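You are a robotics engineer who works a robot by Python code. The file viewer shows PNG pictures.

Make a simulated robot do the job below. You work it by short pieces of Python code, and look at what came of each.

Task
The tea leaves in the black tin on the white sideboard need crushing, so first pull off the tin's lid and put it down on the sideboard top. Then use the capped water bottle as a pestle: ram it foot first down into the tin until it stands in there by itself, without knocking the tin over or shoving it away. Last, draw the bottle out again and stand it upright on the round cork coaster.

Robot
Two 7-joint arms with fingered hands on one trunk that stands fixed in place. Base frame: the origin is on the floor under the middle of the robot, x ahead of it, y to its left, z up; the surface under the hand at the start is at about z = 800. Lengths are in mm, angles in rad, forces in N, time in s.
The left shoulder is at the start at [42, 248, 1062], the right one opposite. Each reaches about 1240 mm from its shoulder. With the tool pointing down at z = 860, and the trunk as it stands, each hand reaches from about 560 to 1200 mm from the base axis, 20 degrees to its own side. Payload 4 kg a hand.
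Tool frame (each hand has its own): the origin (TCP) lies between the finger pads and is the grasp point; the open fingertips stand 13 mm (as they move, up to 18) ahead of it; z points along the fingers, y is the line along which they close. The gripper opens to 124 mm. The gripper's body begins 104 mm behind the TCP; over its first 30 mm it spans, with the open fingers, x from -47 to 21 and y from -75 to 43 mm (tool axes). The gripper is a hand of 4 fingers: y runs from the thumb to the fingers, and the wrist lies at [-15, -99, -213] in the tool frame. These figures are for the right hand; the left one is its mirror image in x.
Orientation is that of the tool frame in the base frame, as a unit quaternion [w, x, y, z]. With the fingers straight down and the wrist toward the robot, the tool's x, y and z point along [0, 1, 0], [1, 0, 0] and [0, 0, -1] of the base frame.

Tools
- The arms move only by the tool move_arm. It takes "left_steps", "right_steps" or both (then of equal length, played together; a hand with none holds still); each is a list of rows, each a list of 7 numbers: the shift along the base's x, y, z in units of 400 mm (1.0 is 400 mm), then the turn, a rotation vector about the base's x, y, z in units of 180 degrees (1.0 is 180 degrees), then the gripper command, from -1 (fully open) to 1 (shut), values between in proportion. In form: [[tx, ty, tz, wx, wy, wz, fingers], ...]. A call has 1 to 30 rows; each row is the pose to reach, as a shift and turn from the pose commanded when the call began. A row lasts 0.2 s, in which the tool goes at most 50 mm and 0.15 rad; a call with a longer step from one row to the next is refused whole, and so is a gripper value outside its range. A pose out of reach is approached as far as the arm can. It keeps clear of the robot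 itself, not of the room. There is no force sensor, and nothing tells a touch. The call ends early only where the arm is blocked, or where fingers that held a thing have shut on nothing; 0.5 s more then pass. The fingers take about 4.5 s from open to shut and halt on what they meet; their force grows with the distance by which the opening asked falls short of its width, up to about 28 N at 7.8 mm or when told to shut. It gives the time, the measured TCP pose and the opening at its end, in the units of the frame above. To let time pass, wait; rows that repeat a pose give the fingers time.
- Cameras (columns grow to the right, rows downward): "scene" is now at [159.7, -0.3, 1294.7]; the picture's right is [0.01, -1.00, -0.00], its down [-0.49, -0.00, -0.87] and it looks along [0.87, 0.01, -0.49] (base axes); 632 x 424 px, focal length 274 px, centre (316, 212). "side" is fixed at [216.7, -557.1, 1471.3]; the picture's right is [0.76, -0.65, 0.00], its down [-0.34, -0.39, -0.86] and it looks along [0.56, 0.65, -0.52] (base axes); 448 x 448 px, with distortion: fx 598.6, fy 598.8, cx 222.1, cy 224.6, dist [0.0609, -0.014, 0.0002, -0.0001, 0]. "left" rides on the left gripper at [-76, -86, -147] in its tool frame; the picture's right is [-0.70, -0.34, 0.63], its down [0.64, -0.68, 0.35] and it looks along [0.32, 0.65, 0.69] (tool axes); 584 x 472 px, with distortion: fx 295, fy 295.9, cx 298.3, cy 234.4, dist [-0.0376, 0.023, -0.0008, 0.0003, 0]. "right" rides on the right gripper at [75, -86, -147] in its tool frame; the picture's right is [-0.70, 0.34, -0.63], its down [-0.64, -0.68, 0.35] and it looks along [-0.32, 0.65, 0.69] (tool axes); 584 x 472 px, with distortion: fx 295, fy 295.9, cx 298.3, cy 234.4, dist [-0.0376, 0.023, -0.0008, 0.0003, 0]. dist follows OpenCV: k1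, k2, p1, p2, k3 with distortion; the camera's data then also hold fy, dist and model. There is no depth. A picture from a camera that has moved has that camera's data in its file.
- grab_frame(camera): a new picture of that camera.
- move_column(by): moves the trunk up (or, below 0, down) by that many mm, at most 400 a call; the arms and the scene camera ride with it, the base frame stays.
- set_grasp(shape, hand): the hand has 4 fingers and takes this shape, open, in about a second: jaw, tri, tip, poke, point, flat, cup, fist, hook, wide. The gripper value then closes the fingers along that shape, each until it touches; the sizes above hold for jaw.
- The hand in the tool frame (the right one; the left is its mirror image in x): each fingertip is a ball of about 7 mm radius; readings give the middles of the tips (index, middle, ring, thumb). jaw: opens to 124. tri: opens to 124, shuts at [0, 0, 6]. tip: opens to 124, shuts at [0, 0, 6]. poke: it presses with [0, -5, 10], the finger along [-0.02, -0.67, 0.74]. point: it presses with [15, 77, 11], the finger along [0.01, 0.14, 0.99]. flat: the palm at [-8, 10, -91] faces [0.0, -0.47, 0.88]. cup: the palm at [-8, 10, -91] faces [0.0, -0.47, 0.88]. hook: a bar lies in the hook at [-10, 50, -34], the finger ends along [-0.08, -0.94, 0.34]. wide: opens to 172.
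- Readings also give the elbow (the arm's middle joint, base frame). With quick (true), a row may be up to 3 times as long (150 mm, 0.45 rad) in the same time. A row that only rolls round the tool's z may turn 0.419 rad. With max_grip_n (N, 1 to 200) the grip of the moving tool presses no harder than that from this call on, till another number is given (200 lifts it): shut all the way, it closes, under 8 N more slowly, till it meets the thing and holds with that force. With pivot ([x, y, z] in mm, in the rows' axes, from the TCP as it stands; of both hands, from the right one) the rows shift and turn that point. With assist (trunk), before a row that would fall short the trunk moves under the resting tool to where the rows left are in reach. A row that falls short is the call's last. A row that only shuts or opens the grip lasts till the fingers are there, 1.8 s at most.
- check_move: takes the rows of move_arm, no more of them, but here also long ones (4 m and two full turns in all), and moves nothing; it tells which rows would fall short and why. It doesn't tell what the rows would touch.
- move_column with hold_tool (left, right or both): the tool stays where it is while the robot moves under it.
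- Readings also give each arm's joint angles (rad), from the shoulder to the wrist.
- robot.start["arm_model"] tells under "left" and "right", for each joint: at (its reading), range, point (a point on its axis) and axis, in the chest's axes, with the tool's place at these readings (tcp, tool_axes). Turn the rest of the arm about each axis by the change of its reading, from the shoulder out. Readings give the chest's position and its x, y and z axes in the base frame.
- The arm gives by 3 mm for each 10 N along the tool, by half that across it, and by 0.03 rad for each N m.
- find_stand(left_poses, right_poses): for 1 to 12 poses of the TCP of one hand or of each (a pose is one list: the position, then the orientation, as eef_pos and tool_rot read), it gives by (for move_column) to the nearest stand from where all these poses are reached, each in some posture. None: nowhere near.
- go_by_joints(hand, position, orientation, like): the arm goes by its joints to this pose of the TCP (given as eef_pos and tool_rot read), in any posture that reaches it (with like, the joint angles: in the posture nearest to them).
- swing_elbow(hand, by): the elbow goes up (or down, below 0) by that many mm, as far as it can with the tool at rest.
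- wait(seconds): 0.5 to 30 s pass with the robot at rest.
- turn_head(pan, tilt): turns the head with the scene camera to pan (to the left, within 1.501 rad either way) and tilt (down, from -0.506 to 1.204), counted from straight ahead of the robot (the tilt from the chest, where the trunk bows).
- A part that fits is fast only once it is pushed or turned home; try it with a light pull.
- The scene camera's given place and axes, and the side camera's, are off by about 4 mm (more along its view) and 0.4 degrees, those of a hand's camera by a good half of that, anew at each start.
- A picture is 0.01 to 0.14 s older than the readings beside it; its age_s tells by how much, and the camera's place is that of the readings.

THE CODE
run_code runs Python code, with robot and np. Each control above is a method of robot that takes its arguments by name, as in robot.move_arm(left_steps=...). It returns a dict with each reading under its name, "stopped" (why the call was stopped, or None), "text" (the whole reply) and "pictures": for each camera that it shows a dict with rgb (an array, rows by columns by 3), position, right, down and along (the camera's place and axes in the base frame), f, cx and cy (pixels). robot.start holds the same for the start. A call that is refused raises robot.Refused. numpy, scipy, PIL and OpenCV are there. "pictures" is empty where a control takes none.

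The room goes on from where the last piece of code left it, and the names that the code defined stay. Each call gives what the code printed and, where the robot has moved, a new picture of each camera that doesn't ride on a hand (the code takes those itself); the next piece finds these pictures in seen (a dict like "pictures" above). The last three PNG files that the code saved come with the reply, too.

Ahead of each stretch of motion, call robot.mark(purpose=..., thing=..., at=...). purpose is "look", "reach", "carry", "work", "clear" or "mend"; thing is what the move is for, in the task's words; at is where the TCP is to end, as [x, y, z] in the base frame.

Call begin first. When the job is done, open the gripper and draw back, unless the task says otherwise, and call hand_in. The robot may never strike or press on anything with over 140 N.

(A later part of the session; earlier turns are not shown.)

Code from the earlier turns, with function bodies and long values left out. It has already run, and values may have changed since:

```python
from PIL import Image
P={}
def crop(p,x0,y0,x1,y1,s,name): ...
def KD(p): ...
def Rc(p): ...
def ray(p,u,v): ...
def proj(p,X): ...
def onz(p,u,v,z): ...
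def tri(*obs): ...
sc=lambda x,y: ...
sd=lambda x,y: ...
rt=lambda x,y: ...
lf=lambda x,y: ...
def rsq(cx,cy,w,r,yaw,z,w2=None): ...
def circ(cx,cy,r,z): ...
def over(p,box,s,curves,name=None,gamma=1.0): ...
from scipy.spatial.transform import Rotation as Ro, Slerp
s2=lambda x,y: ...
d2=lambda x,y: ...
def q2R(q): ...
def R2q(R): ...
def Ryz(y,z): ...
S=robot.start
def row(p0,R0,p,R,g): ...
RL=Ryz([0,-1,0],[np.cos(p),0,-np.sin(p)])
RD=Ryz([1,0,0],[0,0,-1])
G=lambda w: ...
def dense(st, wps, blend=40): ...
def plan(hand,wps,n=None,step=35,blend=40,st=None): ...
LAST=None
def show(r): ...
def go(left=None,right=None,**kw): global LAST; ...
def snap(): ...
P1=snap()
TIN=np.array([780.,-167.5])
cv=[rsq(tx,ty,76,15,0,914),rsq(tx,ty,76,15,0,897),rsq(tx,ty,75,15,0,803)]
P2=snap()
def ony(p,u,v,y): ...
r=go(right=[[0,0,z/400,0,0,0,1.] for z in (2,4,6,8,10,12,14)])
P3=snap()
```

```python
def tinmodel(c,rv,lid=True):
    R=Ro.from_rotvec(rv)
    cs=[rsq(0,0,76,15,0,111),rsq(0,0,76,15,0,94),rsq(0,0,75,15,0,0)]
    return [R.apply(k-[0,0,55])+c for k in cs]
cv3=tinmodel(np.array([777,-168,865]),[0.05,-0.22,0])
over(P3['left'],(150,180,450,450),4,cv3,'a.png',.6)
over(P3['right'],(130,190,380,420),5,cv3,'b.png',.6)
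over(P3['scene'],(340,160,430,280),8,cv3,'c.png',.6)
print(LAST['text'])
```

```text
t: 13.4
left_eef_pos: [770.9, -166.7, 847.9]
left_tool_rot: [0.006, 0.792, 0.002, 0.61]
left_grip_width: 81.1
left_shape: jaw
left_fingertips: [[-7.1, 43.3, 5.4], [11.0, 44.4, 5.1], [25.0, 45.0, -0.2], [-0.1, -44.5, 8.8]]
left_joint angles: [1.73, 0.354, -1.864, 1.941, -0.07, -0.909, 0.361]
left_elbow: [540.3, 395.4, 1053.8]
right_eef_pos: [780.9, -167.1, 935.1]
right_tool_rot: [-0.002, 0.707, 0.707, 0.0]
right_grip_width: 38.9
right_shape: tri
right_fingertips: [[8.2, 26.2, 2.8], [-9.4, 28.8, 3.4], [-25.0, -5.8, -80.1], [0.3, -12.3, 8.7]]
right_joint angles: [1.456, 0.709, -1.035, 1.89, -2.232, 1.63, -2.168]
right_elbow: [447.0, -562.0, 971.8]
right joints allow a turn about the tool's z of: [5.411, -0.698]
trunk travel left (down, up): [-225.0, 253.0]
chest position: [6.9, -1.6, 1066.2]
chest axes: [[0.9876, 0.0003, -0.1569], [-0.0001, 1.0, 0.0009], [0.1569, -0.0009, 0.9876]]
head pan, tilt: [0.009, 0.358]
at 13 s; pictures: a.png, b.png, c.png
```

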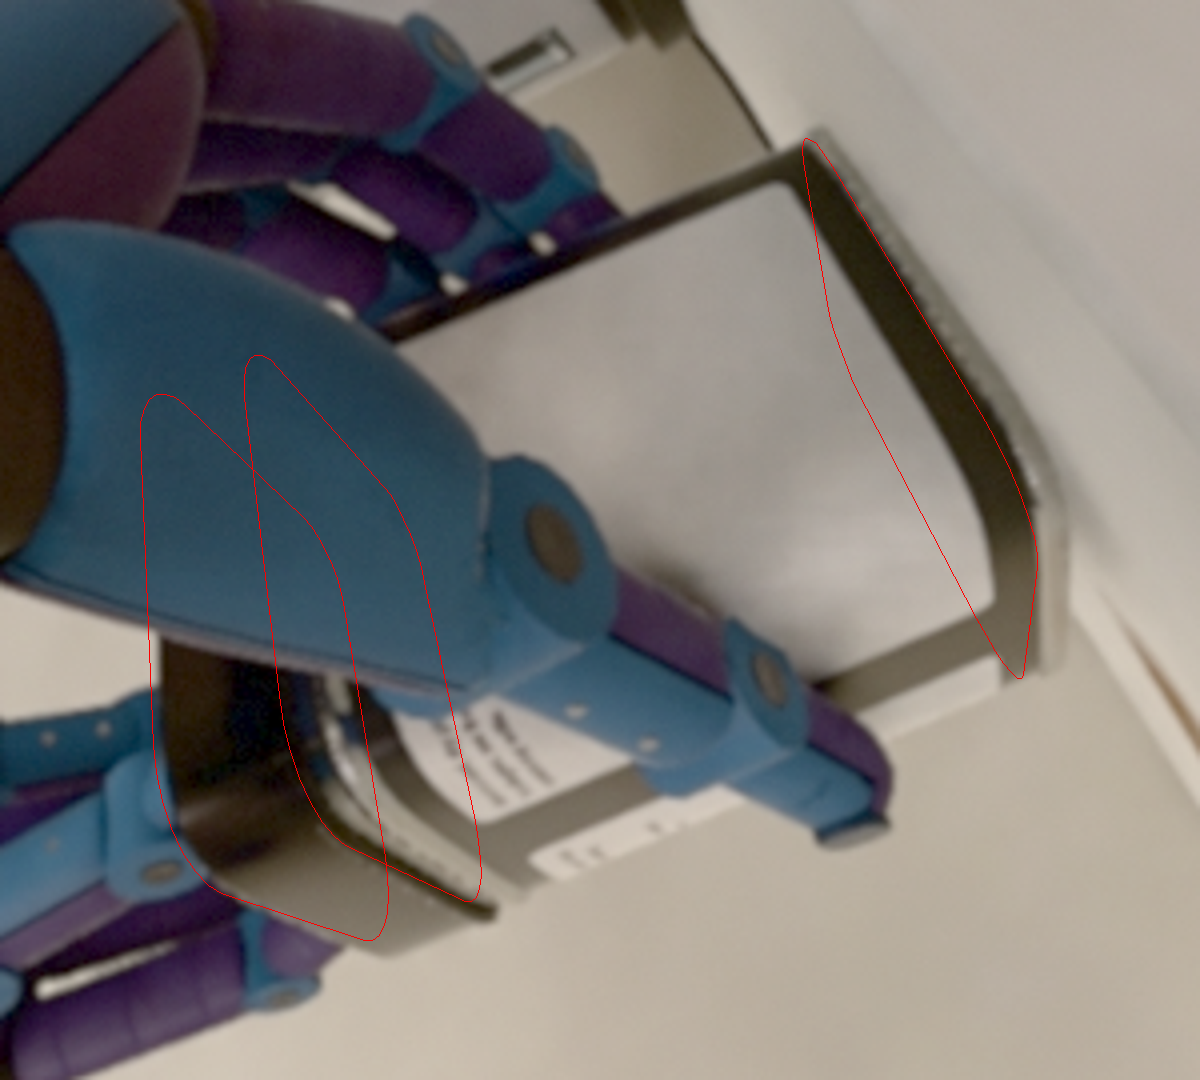

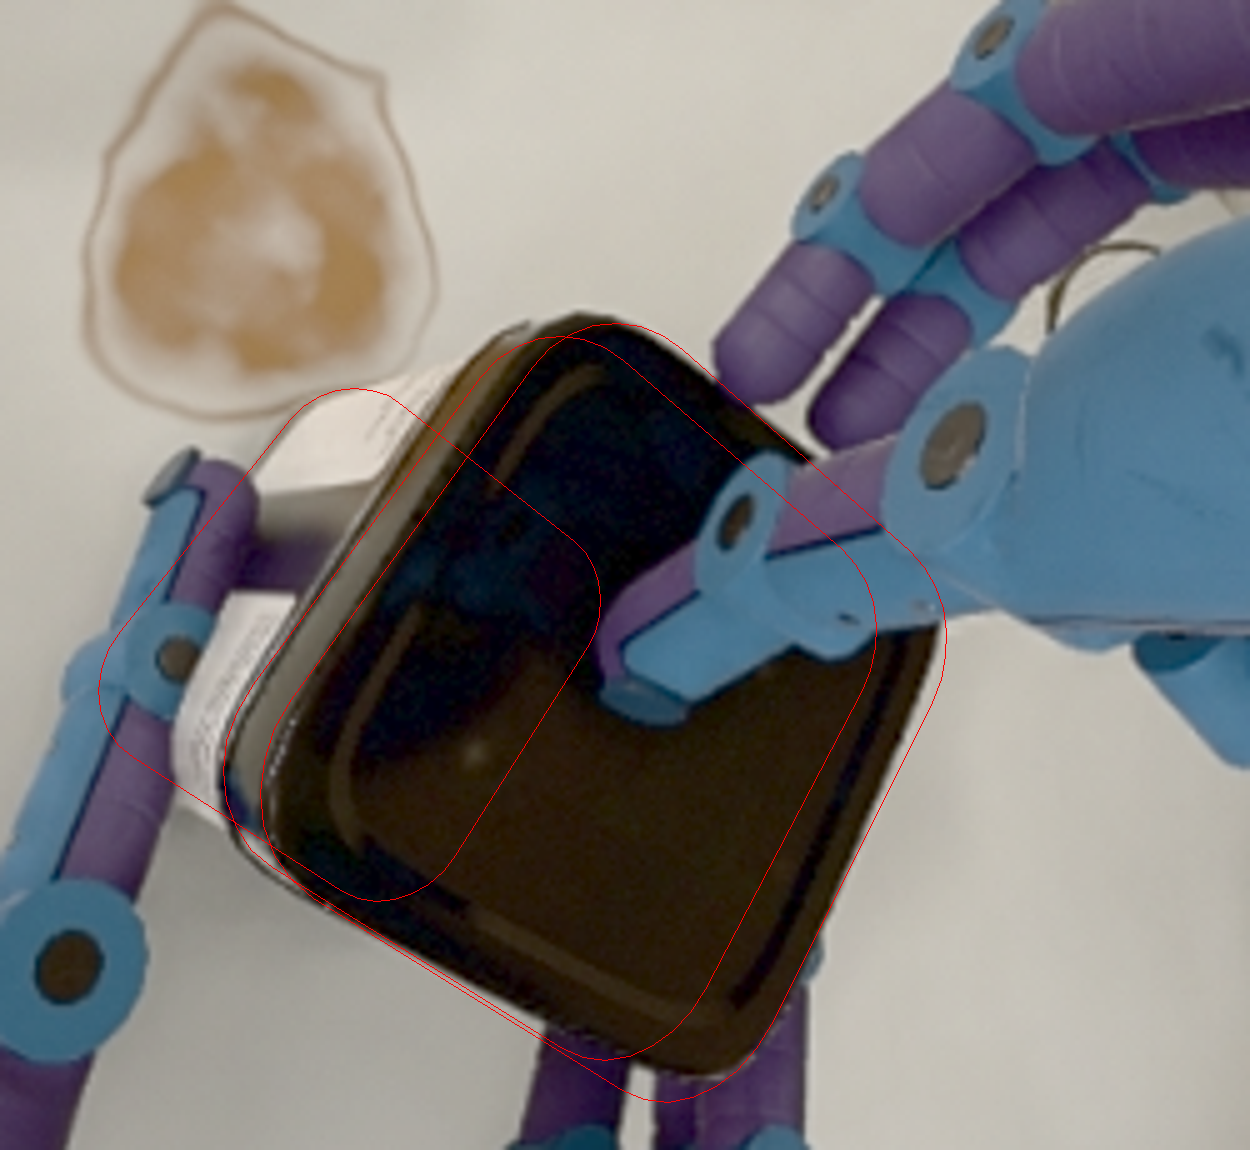

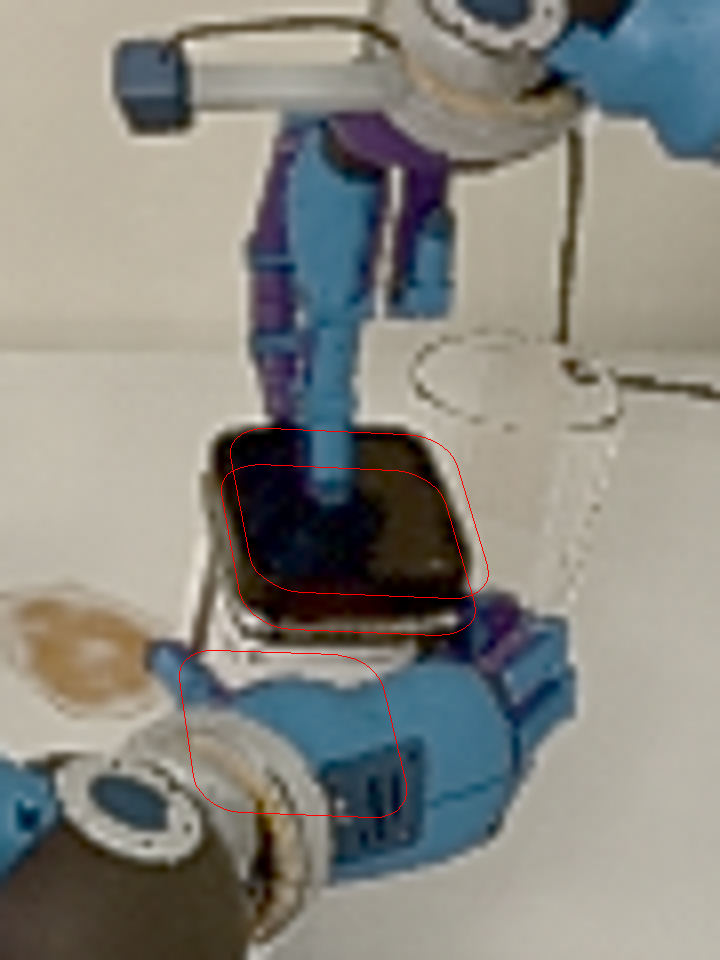

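```python
def onplane(p,u,v,X0,n):
    o,d=ray(p,u,v); return o+d*((X0-o)@n)/(d@n)
def intool(p,u,v,pos,R,xt):
    M=R.as_matrix();pos=np.array(pos,float)
    X=onplane(p,u,v,pos+M[:,0]*xt,M[:,0]);return (M.T@(X-pos)).round(1)
posL=[771.9,-167.8,847.3]
print('left thumb from right cam')
for uv,xt in [((319,758),12),((360,628),9),((356,553),4)]:
    print(intool(P2['right'],uv[0]/2-.5,uv[1]/2-.5,posL,RL,xt))
print('left thumb from left cam')
for uv,xt in [((576,623),-12),((684,690),-9),((727,770),-3)]:
    print(intool(P2['left'],uv[0]/2-.5,uv[1]/2-.5,posL,RL,xt))
h=lambda p,x,y:(p,x/2-.5,y/2-.5)
print('right thumb on lid')
for a,b in [((620,609),(278,838)),((512,685),(356,756))]:
    X,e=tri(h(P2['right'],*a),h(P2['left'],*b));print(X,e,RD.inv().apply(X-[779.8,-166,913.9]).round(1))
print('right thumb at 101')
for a,b in [((610,696),(311,895)),((486,779),(358,840))]:
    X,e=tri(h(P1['right'],*a),h(P1['left'],*b));print(X,e,RD.inv().apply(X-[779.2,-164.8,986.1]).round(1))
print('right index at 101')
for a,b in [((681,364),(494,877)),((618,412),(534,853))]:
    X,e=tri(h(P1['right'],*a),h(P1['left'],*b));print(X,e,RD.inv().apply(X-[779.2,-164.8,986.1]).round(1))
print('right thumb now')
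for a,b in [((641,557),(273,863)),((554,588),(380,796))]:
    X,e=tri(h(P3['right'],*a),h(P3['left'],*b));print(X,e,RD.inv().apply(X-[780.9,-167.1,935.1]).round(1))
```

```text
left thumb from right cam
[ 12.  -30.4 -60.7]
[  9.  -38.8 -20.2]
[  4.  -53.    5.9]
left thumb from left cam
[-12.  -26.2 -51. ]
[ -9.  -36.1 -11.7]
[ -3.  -53.3   3.4]
right thumb on lid
[ 753.3 -149.5  969.1] [0.2, 0.2] [ 16.5 -26.5 -55.2]
[ 742.7 -153.9  929.6] [0.0, 0.0] [ 12.1 -37.1 -15.7]
right thumb at 101
[ 733.9 -150.5 1048.3] [0.1, 0.1] [ 14.3 -45.3 -62.2]
[ 719.9 -154.4 1010.7] [0.1, 0.1] [ 10.4 -59.3 -24.6]
right index at 101
[ 842.5 -147.2 1034.1] [2.7, 2.7] [ 17.6  63.3 -48. ]
[ 838.  -147.5 1005.6] [2.3, 2.3] [ 17.3  58.8 -19.5]
right thumb now
[ 768.  -149.8  993.3] [0.8, 0.8] [ 17.3 -12.9 -58.2]
[ 772.8 -153.7  952.6] [0.7, 0.7] [ 13.4  -8.1 -17.5]
at 13 s; pictures: none, as the robot has not moved
```

```python
def toolpt(p,u,v,xt,hand):
    # uses the camera's nominal place in the tool frame
    s=1 if hand=='right' else -1
    q=dict(p)
    R0=q2R(S[hand+'_tool_rot']);p0=np.array(S[hand+'_eef_pos']);c=P[hand]
    q.update(position=R0.inv().apply(c['position']-p0),right=R0.inv().apply(c['right']),down=R0.inv().apply(c['down']),along=R0.inv().apply(c['along']))
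    return onplane(q,u/2-.5,v/2-.5,np.array([s*xt,0,0]),np.array([1.,0,0])).round(1)
for nm,pp,hand,L in [('R124',P,'right',[(685,364),(626,402)]),('R101',P1,'right',[(681,364),(618,412)]),('R94',P1,'right',[(679,367),(615,415)]),('Rload',P2,'right',[(674,378),(608,428)]),('Rnow',P3,'right',[(657,394),(590,456)]),('L112',P1,'left',[(511,370),(572,413)]),('Lload',P2,'left',[(520,381),(585,434)])]:
    print(nm,[toolpt(pp[hand],*uv,17.4,hand) for uv in L])
ims=[over(P1['right'],(270,150,430,280),4,[],None,.7),over(P2['right'],(270,150,430,280),4,[],None,.7),over(P1['left'],(170,150,330,280),4,[],None,.7),over(P2['left'],(170,150,330,280),4,[],None,.7)]
W=Image.new('RGB',(1280,1040))
for i,m in enumerate(ims): W.paste(m,(640*(i%2),520*(i//2)))
W.save('a.png')
```

```text
R124 [array([ 17.4,  71.4, -41.7]), array([ 17.4,  71. , -12.8])]
R101 [array([ 17.4,  73.4, -39.2]), array([ 17.4,  66.8, -10.5])]
R94 [array([ 17.4,  72. , -38.8]), array([17.4, 65.8, -9.3])]
Rload [array([ 17.4,  65.9, -38.6]), array([17.4, 58.7, -9. ])]
Rnow [array([ 17.4,  61.7, -32.3]), array([17.4, 45.5, -6.1])]
L112 [array([-17.4,  62.1, -46.8]), array([-17.4,  58.5, -19.9])]
Lload [array([-17.4,  58.2, -44.3]), array([-17.4,  48.7, -18. ])]
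at 13 s; pictures: a.png
```

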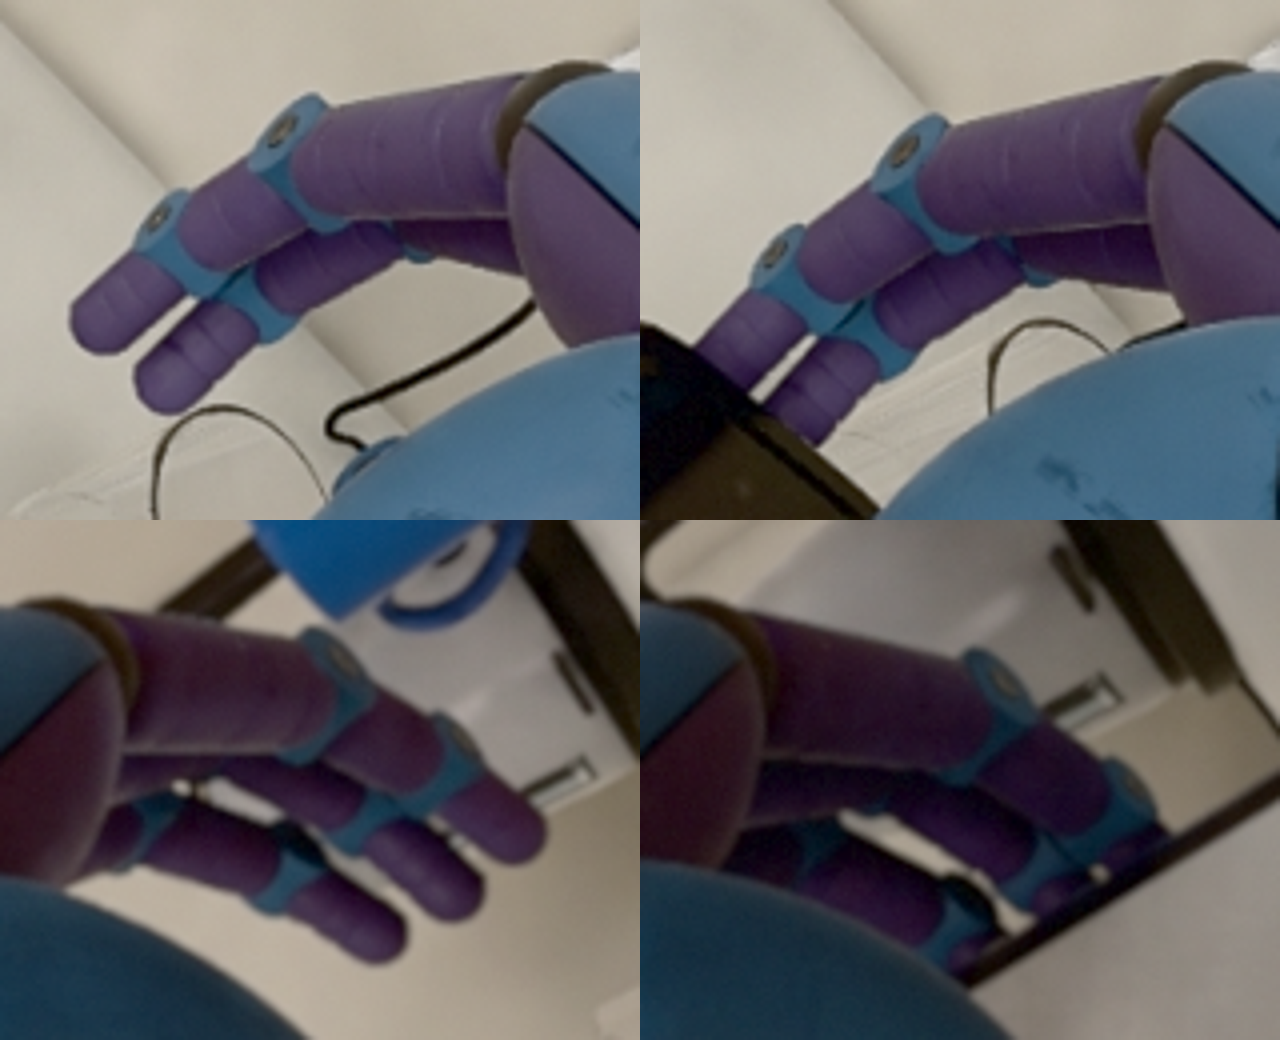

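```python
def RT(deg,yaw=0): return Ro.from_euler('z',yaw,degrees=True)*Ro.from_euler('y',-deg,degrees=True)*RD
robot.mark(purpose='mend',thing="black tin and its lid",at=[788,-166,952])
Rrows=plan('right',[([781,-167,946],RT(2),G(104)),([788,-167,952],RT(20),G(104))],n=12,blend=5)
for q in Rrows:q[6]=G(104)
Rrows[0][2]=8/400;Rrows[1][2]=16/400;Rrows[2][2]=max(Rrows[2][2],20/400)
print((np.array(Rrows)[:,:3]*400).round(1))
Lrows=[[0,0,0,0,0,0,1.]]*3+[[0,0,0,0,0,0,G(94)]]*9
r=go(Lrows,Rrows)
P4=snap()
tx,ty=790,-166
cv=[rsq(tx,ty,76,15,0,914),rsq(tx,ty,76,15,0,897),rsq(tx,ty,75,15,0,803)]
over(P4['left'],(0,0,584,472),2,cv,'a.png',.7)
over(P4['right'],(0,0,584,472),2,cv,'b.png',.7)
```

```text
[[ 0.2  0.1  8. ]
 [ 0.6  0.3 16. ]
 [ 1.4  0.5 20. ]
 [ 2.2  0.5 20.7]
 [ 3.   0.5 22. ]
 [ 3.9  0.5 22.9]
 [ 4.7  0.5 23.7]
 [ 5.5  0.5 24.4]
 [ 6.3  0.5 25.1]
 [ 7.2  0.5 25.8]
 [ 7.7  0.5 26.3]
 [ 8.   0.5 26.5]]
t 16.2 stopped None
left [773.1, -166.0, 847.8] cmd [ 773.  -167.5  847. ] roterr [-0.     0.004 -0.003] w 93.9 
  tips [[-8.6, 53.6, 5.2], [9.6, 55.5, 5.2], [25.4, 54.7, -0.7], [0.6, -55.4, 4.1]] 
  q [1.738, 0.353, -1.869, 1.941, -0.051, -0.909, 0.354] elbow [543.3, 396.1, 1058.2]
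right [789.1, -166.1, 953.8] cmd [ 788. -167.  952.] roterr [-0.001 -0.002 -0.   ] w 103.8 
  tips [[8.9, 59.5, 4.6], [-9.1, 58.8, 5.3], [-22.5, -10.9, -67.4], [0.0, -59.1, 3.9]] 
  q [1.419, 0.773, -1.063, 2.056, -2.552, 1.484, -2.065] elbow [421.8, -589.9, 963.6]
at 16 s; pictures: scene, side, a.png, b.png
```

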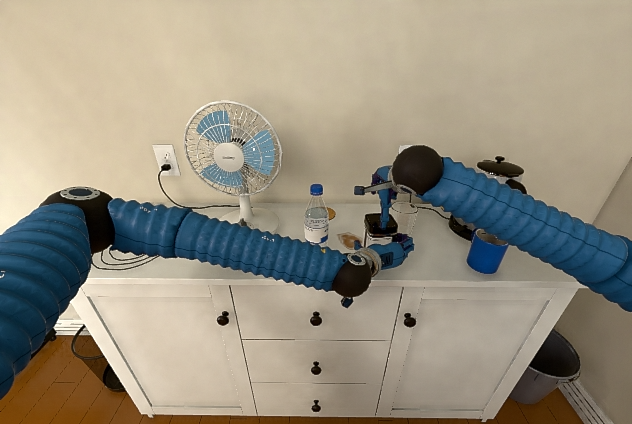

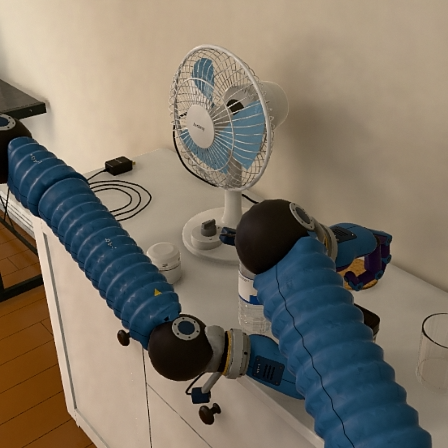

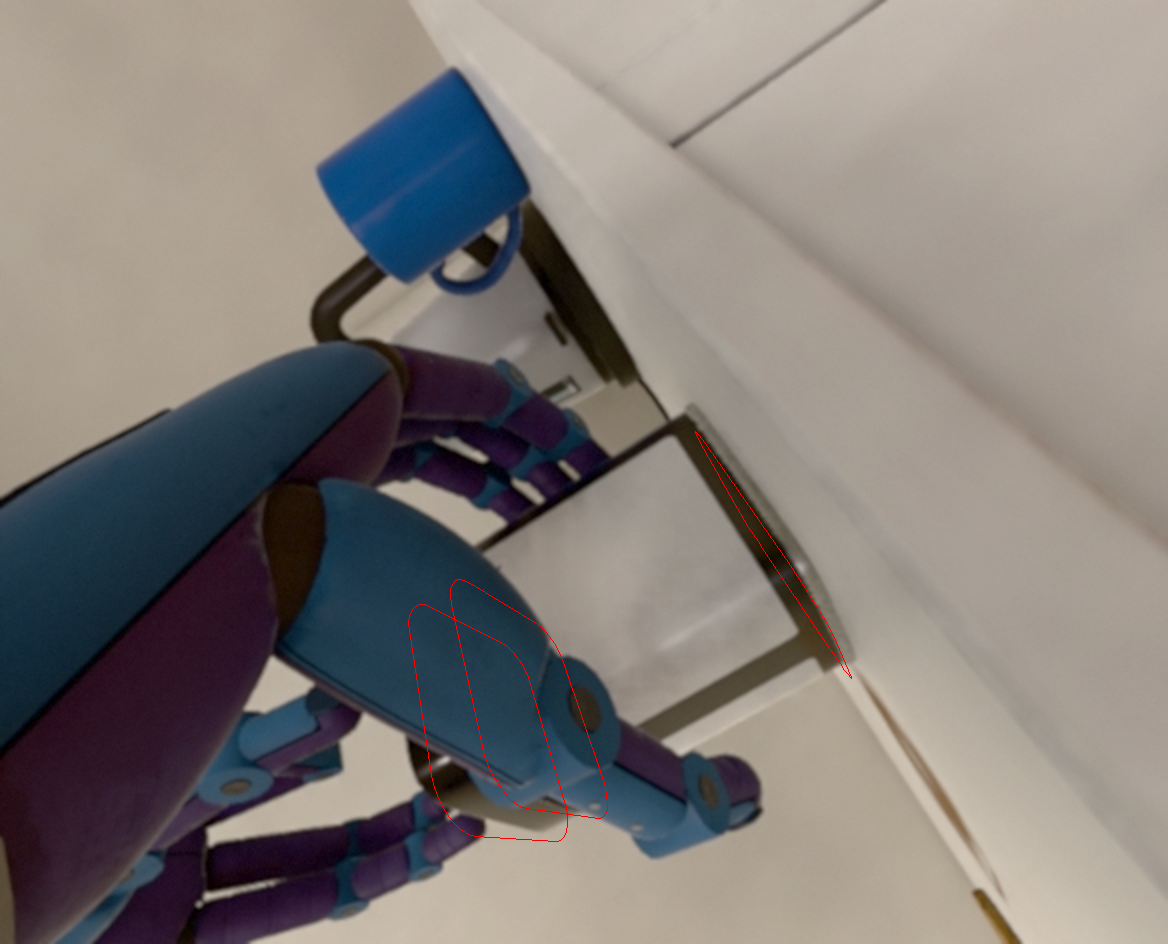

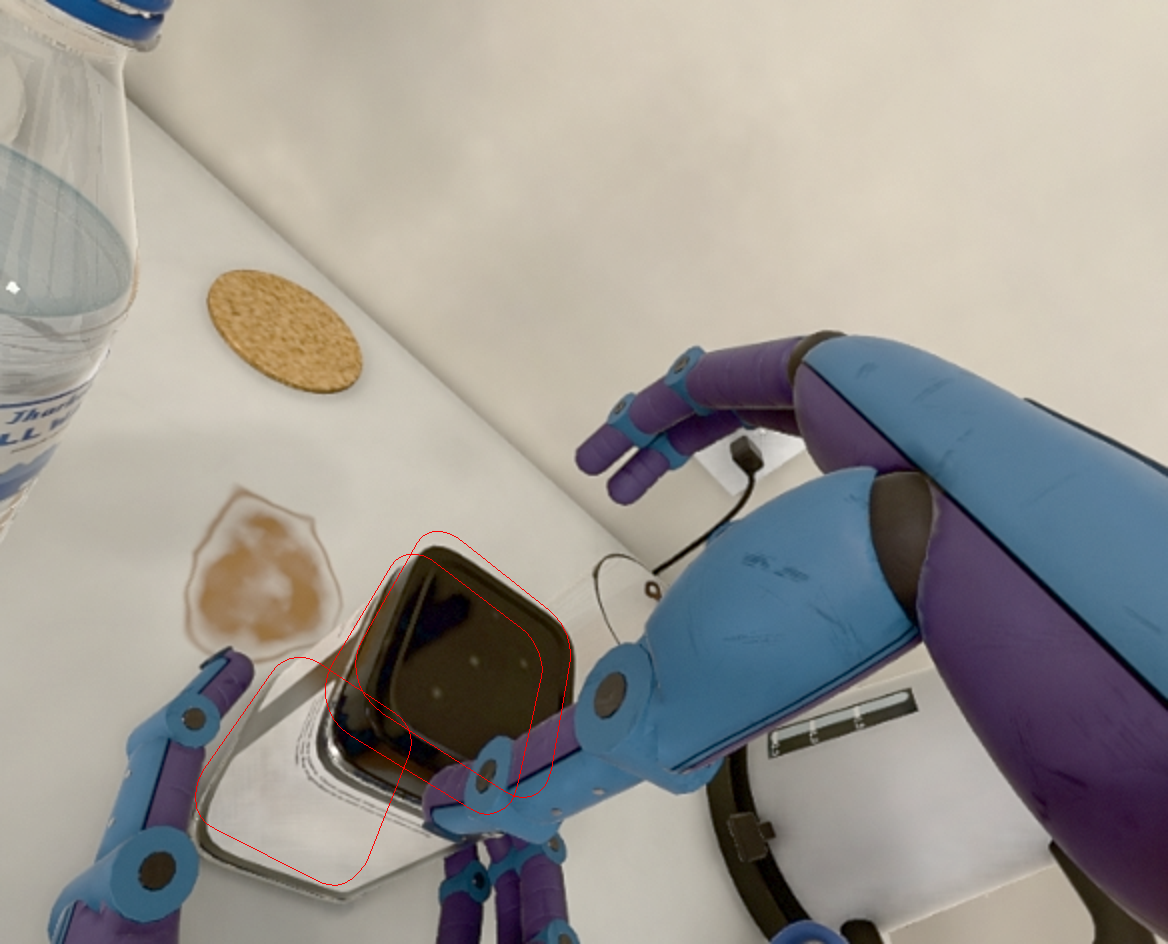

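```python
tx,ty=782,-166.5
cv=[rsq(tx,ty,76,15,0,914),rsq(tx,ty,76,15,0,897),rsq(tx,ty,75,15,0,803)]
over(P4['left'],(180,180,450,450),4,cv,'a.png',.6)
over(P4['right'],(20,250,320,470),4,cv,'b.png',.6)
over(P2['right'],(100,240,250,420),6,[],'c.png',.7)
```

```text
at 16 s; pictures: a.png, b.png, c.png
```

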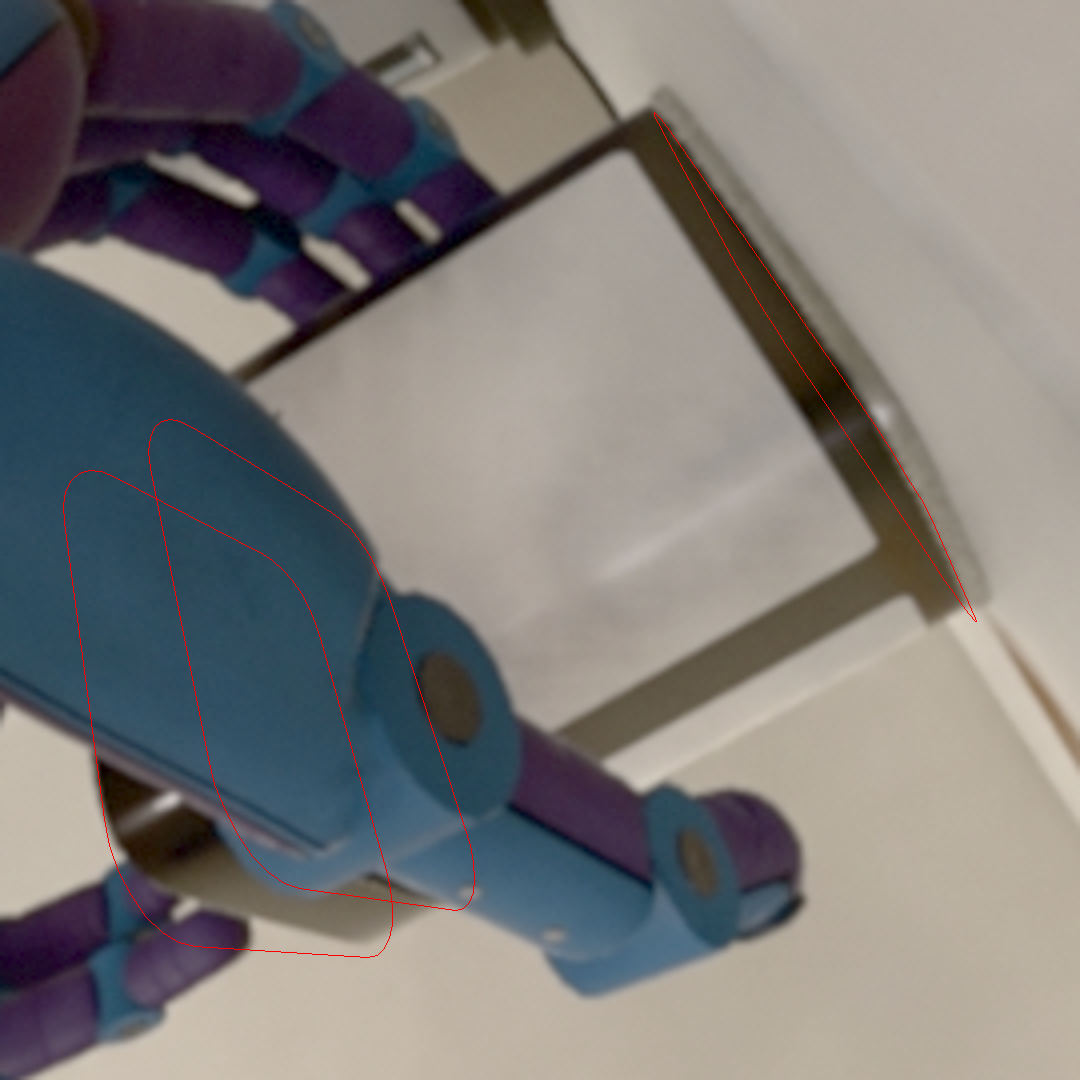

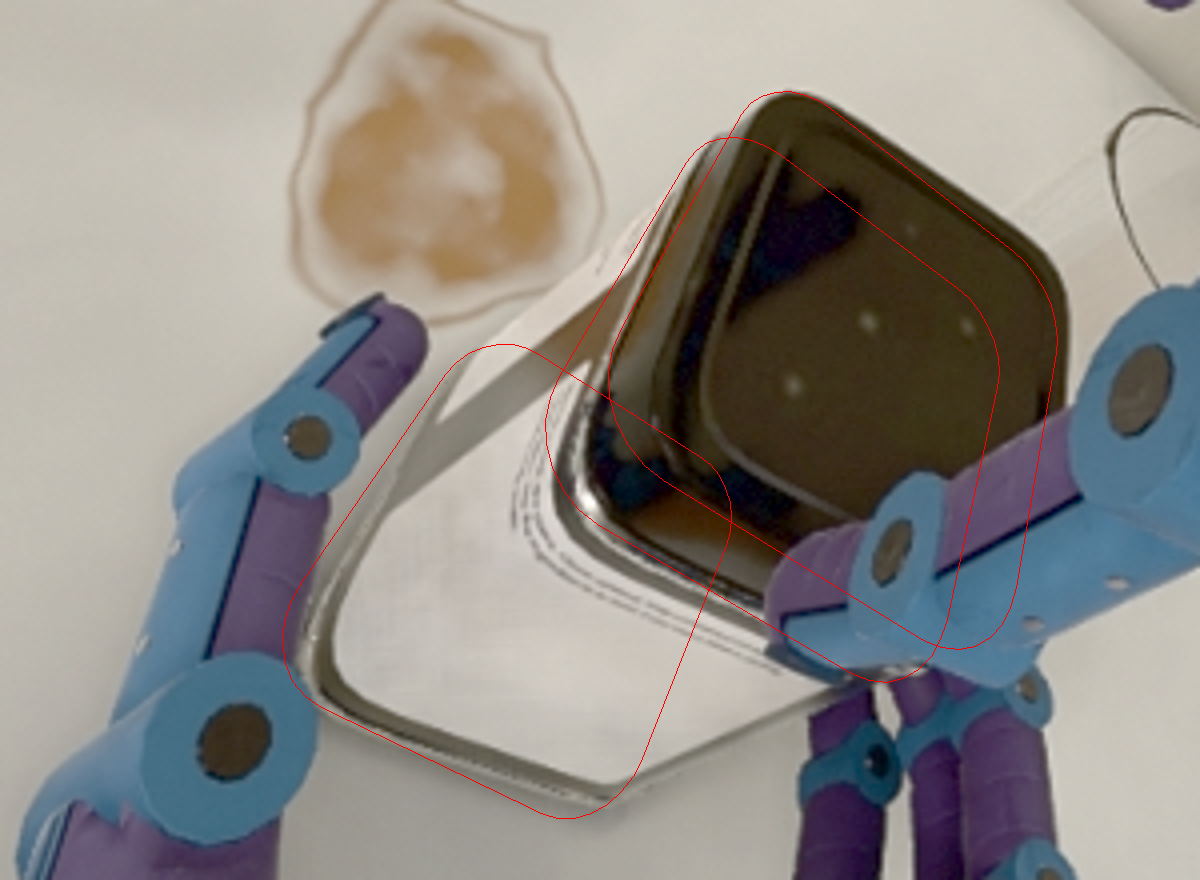

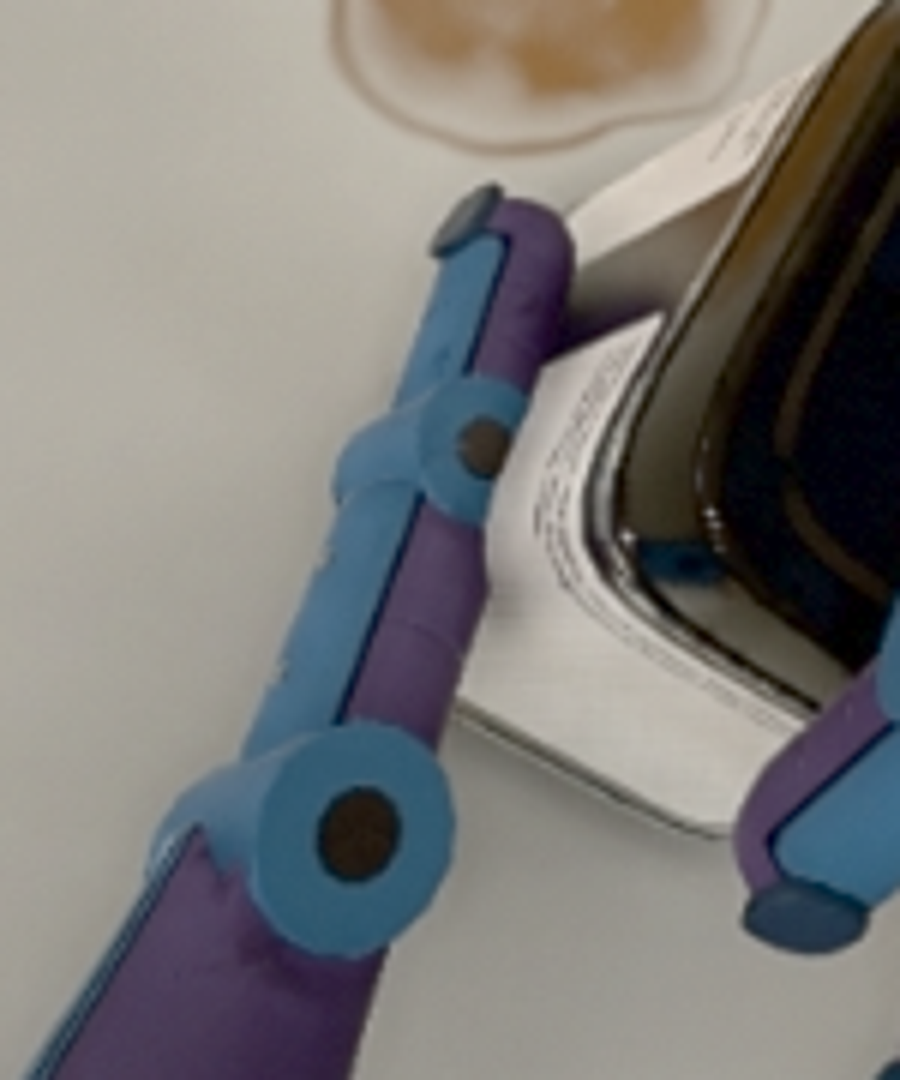

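```python
robot.mark(purpose='mend',thing="the tin's lid",at=[782,-167.5,907])
Rrows=plan('right',[([782,-168.5,935],RT(9),G(102)),([781.5,-168.5,906],RT(6),G(92))],n=9,blend=12)
Lrows=[[0,0,0,0,0,0,G(68)]]*9
r=go(Lrows,Rrows)
P5=snap()
tx,ty=782.5,-168
cv=[rsq(tx,ty,76,15,0,914),rsq(tx,ty,76,15,0,897),rsq(tx,ty,75,15,0,803)]
over(P5['left'],(0,0,584,472),2,cv,'a.png',.7)
over(P5['right'],(0,0,584,472),2,cv,'b.png',.7)
```

```text
t 18.4 stopped None
left [772.9, -166.1, 848.0] cmd [ 773.  -167.5  847. ] roterr [-0.     0.004 -0.003] w 84.8 
  tips [[-8.0, 47.6, 5.1], [9.2, 47.2, 5.1], [25.8, 47.7, -0.1], [-0.2, -43.5, 7.1]] 
  q [1.738, 0.353, -1.869, 1.941, -0.049, -0.909, 0.354] elbow [541.0, 394.8, 1058.1]
right [780.4, -167.1, 906.8] cmd [ 781.5 -168.5  906. ] roterr [ 0.001 -0.001  0.   ] w 90.3 
  tips [[8.7, 53.4, 4.5], [-8.8, 52.8, 5.1], [-24.1, -9.6, -67.1], [0.0, -57.7, 5.0]] 
  q [1.414, 0.745, -1.072, 1.962, -2.354, 1.548, -2.115] elbow [431.5, -578.5, 955.5]
at 18 s; pictures: scene, side, a.png, b.png
```

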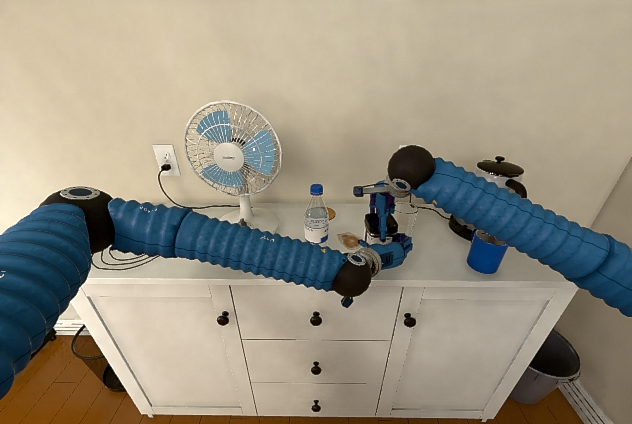

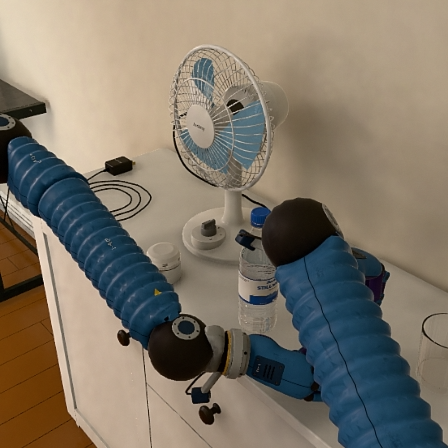

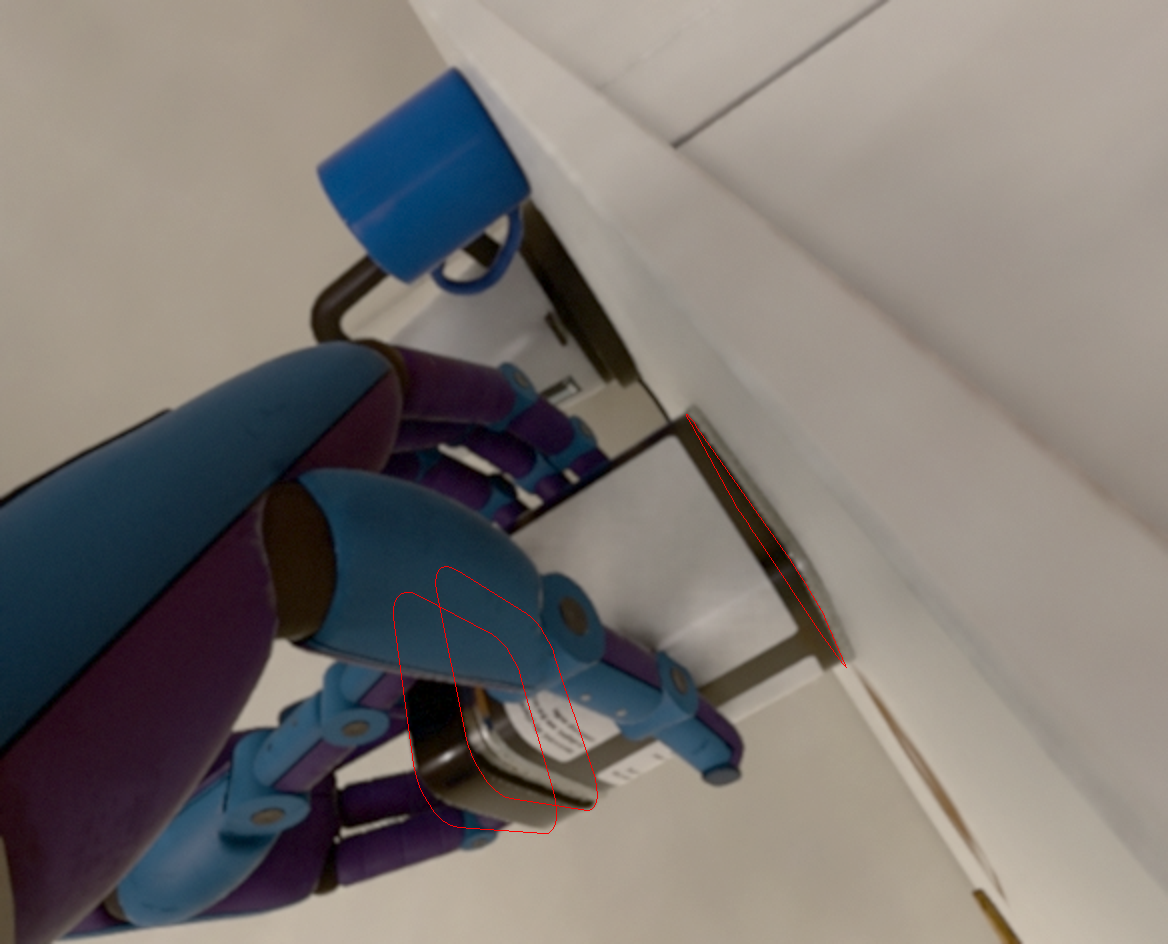

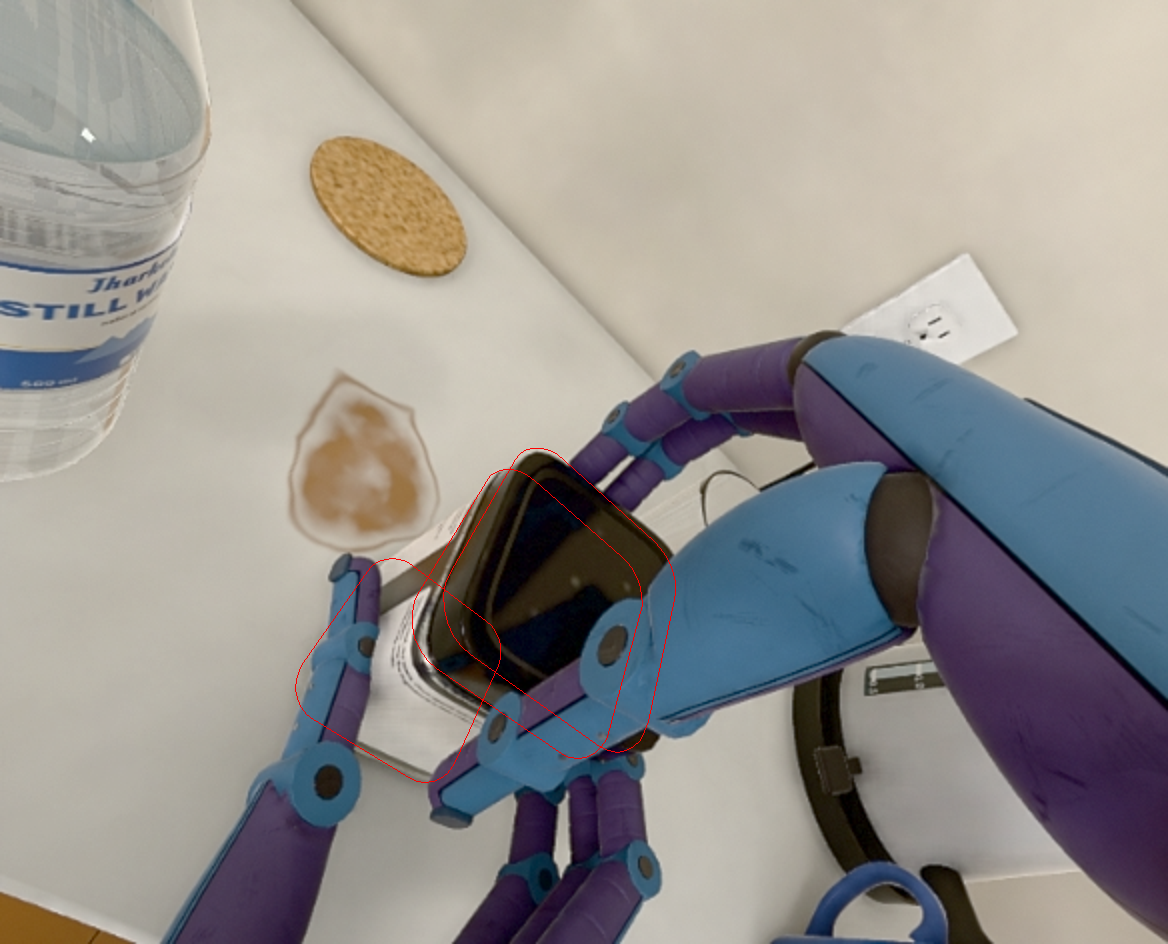

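```python
robot.mark(purpose='mend',thing="the tin's lid",at=[782,-167.5,907])
r=go([[0,0,0,0,0,0,1.]],[[0,0,0,0,0,0,1.]])
P6=snap()
over(P6['left'],(100,280,320,472),5,[],'a.png',.6)
over(P6['right'],(130,190,380,440),5,[],'b.png',.6)
```

```text
t 19.7 stopped None
left [774.7, -166.8, 848.4] cmd [ 773.  -167.5  847. ] roterr [-0.     0.004 -0.003] w 84.8 
  tips [[-8.0, 47.6, 5.1], [9.2, 47.2, 5.1], [25.8, 47.7, -0.1], [0.8, -43.2, 7.0]] 
  q [1.738, 0.354, -1.869, 1.936, -0.049, -0.902, 0.354] elbow [541.3, 392.1, 1060.2]
right [777.9, -166.7, 909.7] cmd [ 781.5 -168.5  906. ] roterr [-0.     0.011  0.003] w 84.5 
  tips [[9.3, 50.5, 5.2], [-8.8, 52.8, 5.1], [-23.4, -9.3, -74.4], [-1.0, -47.4, 4.2]] 
  q [1.417, 0.745, -1.07, 1.96, -2.339, 1.553, -2.121] elbow [430.1, -578.0, 955.2]
at 20 s; pictures: scene, side, a.png, b.png
```

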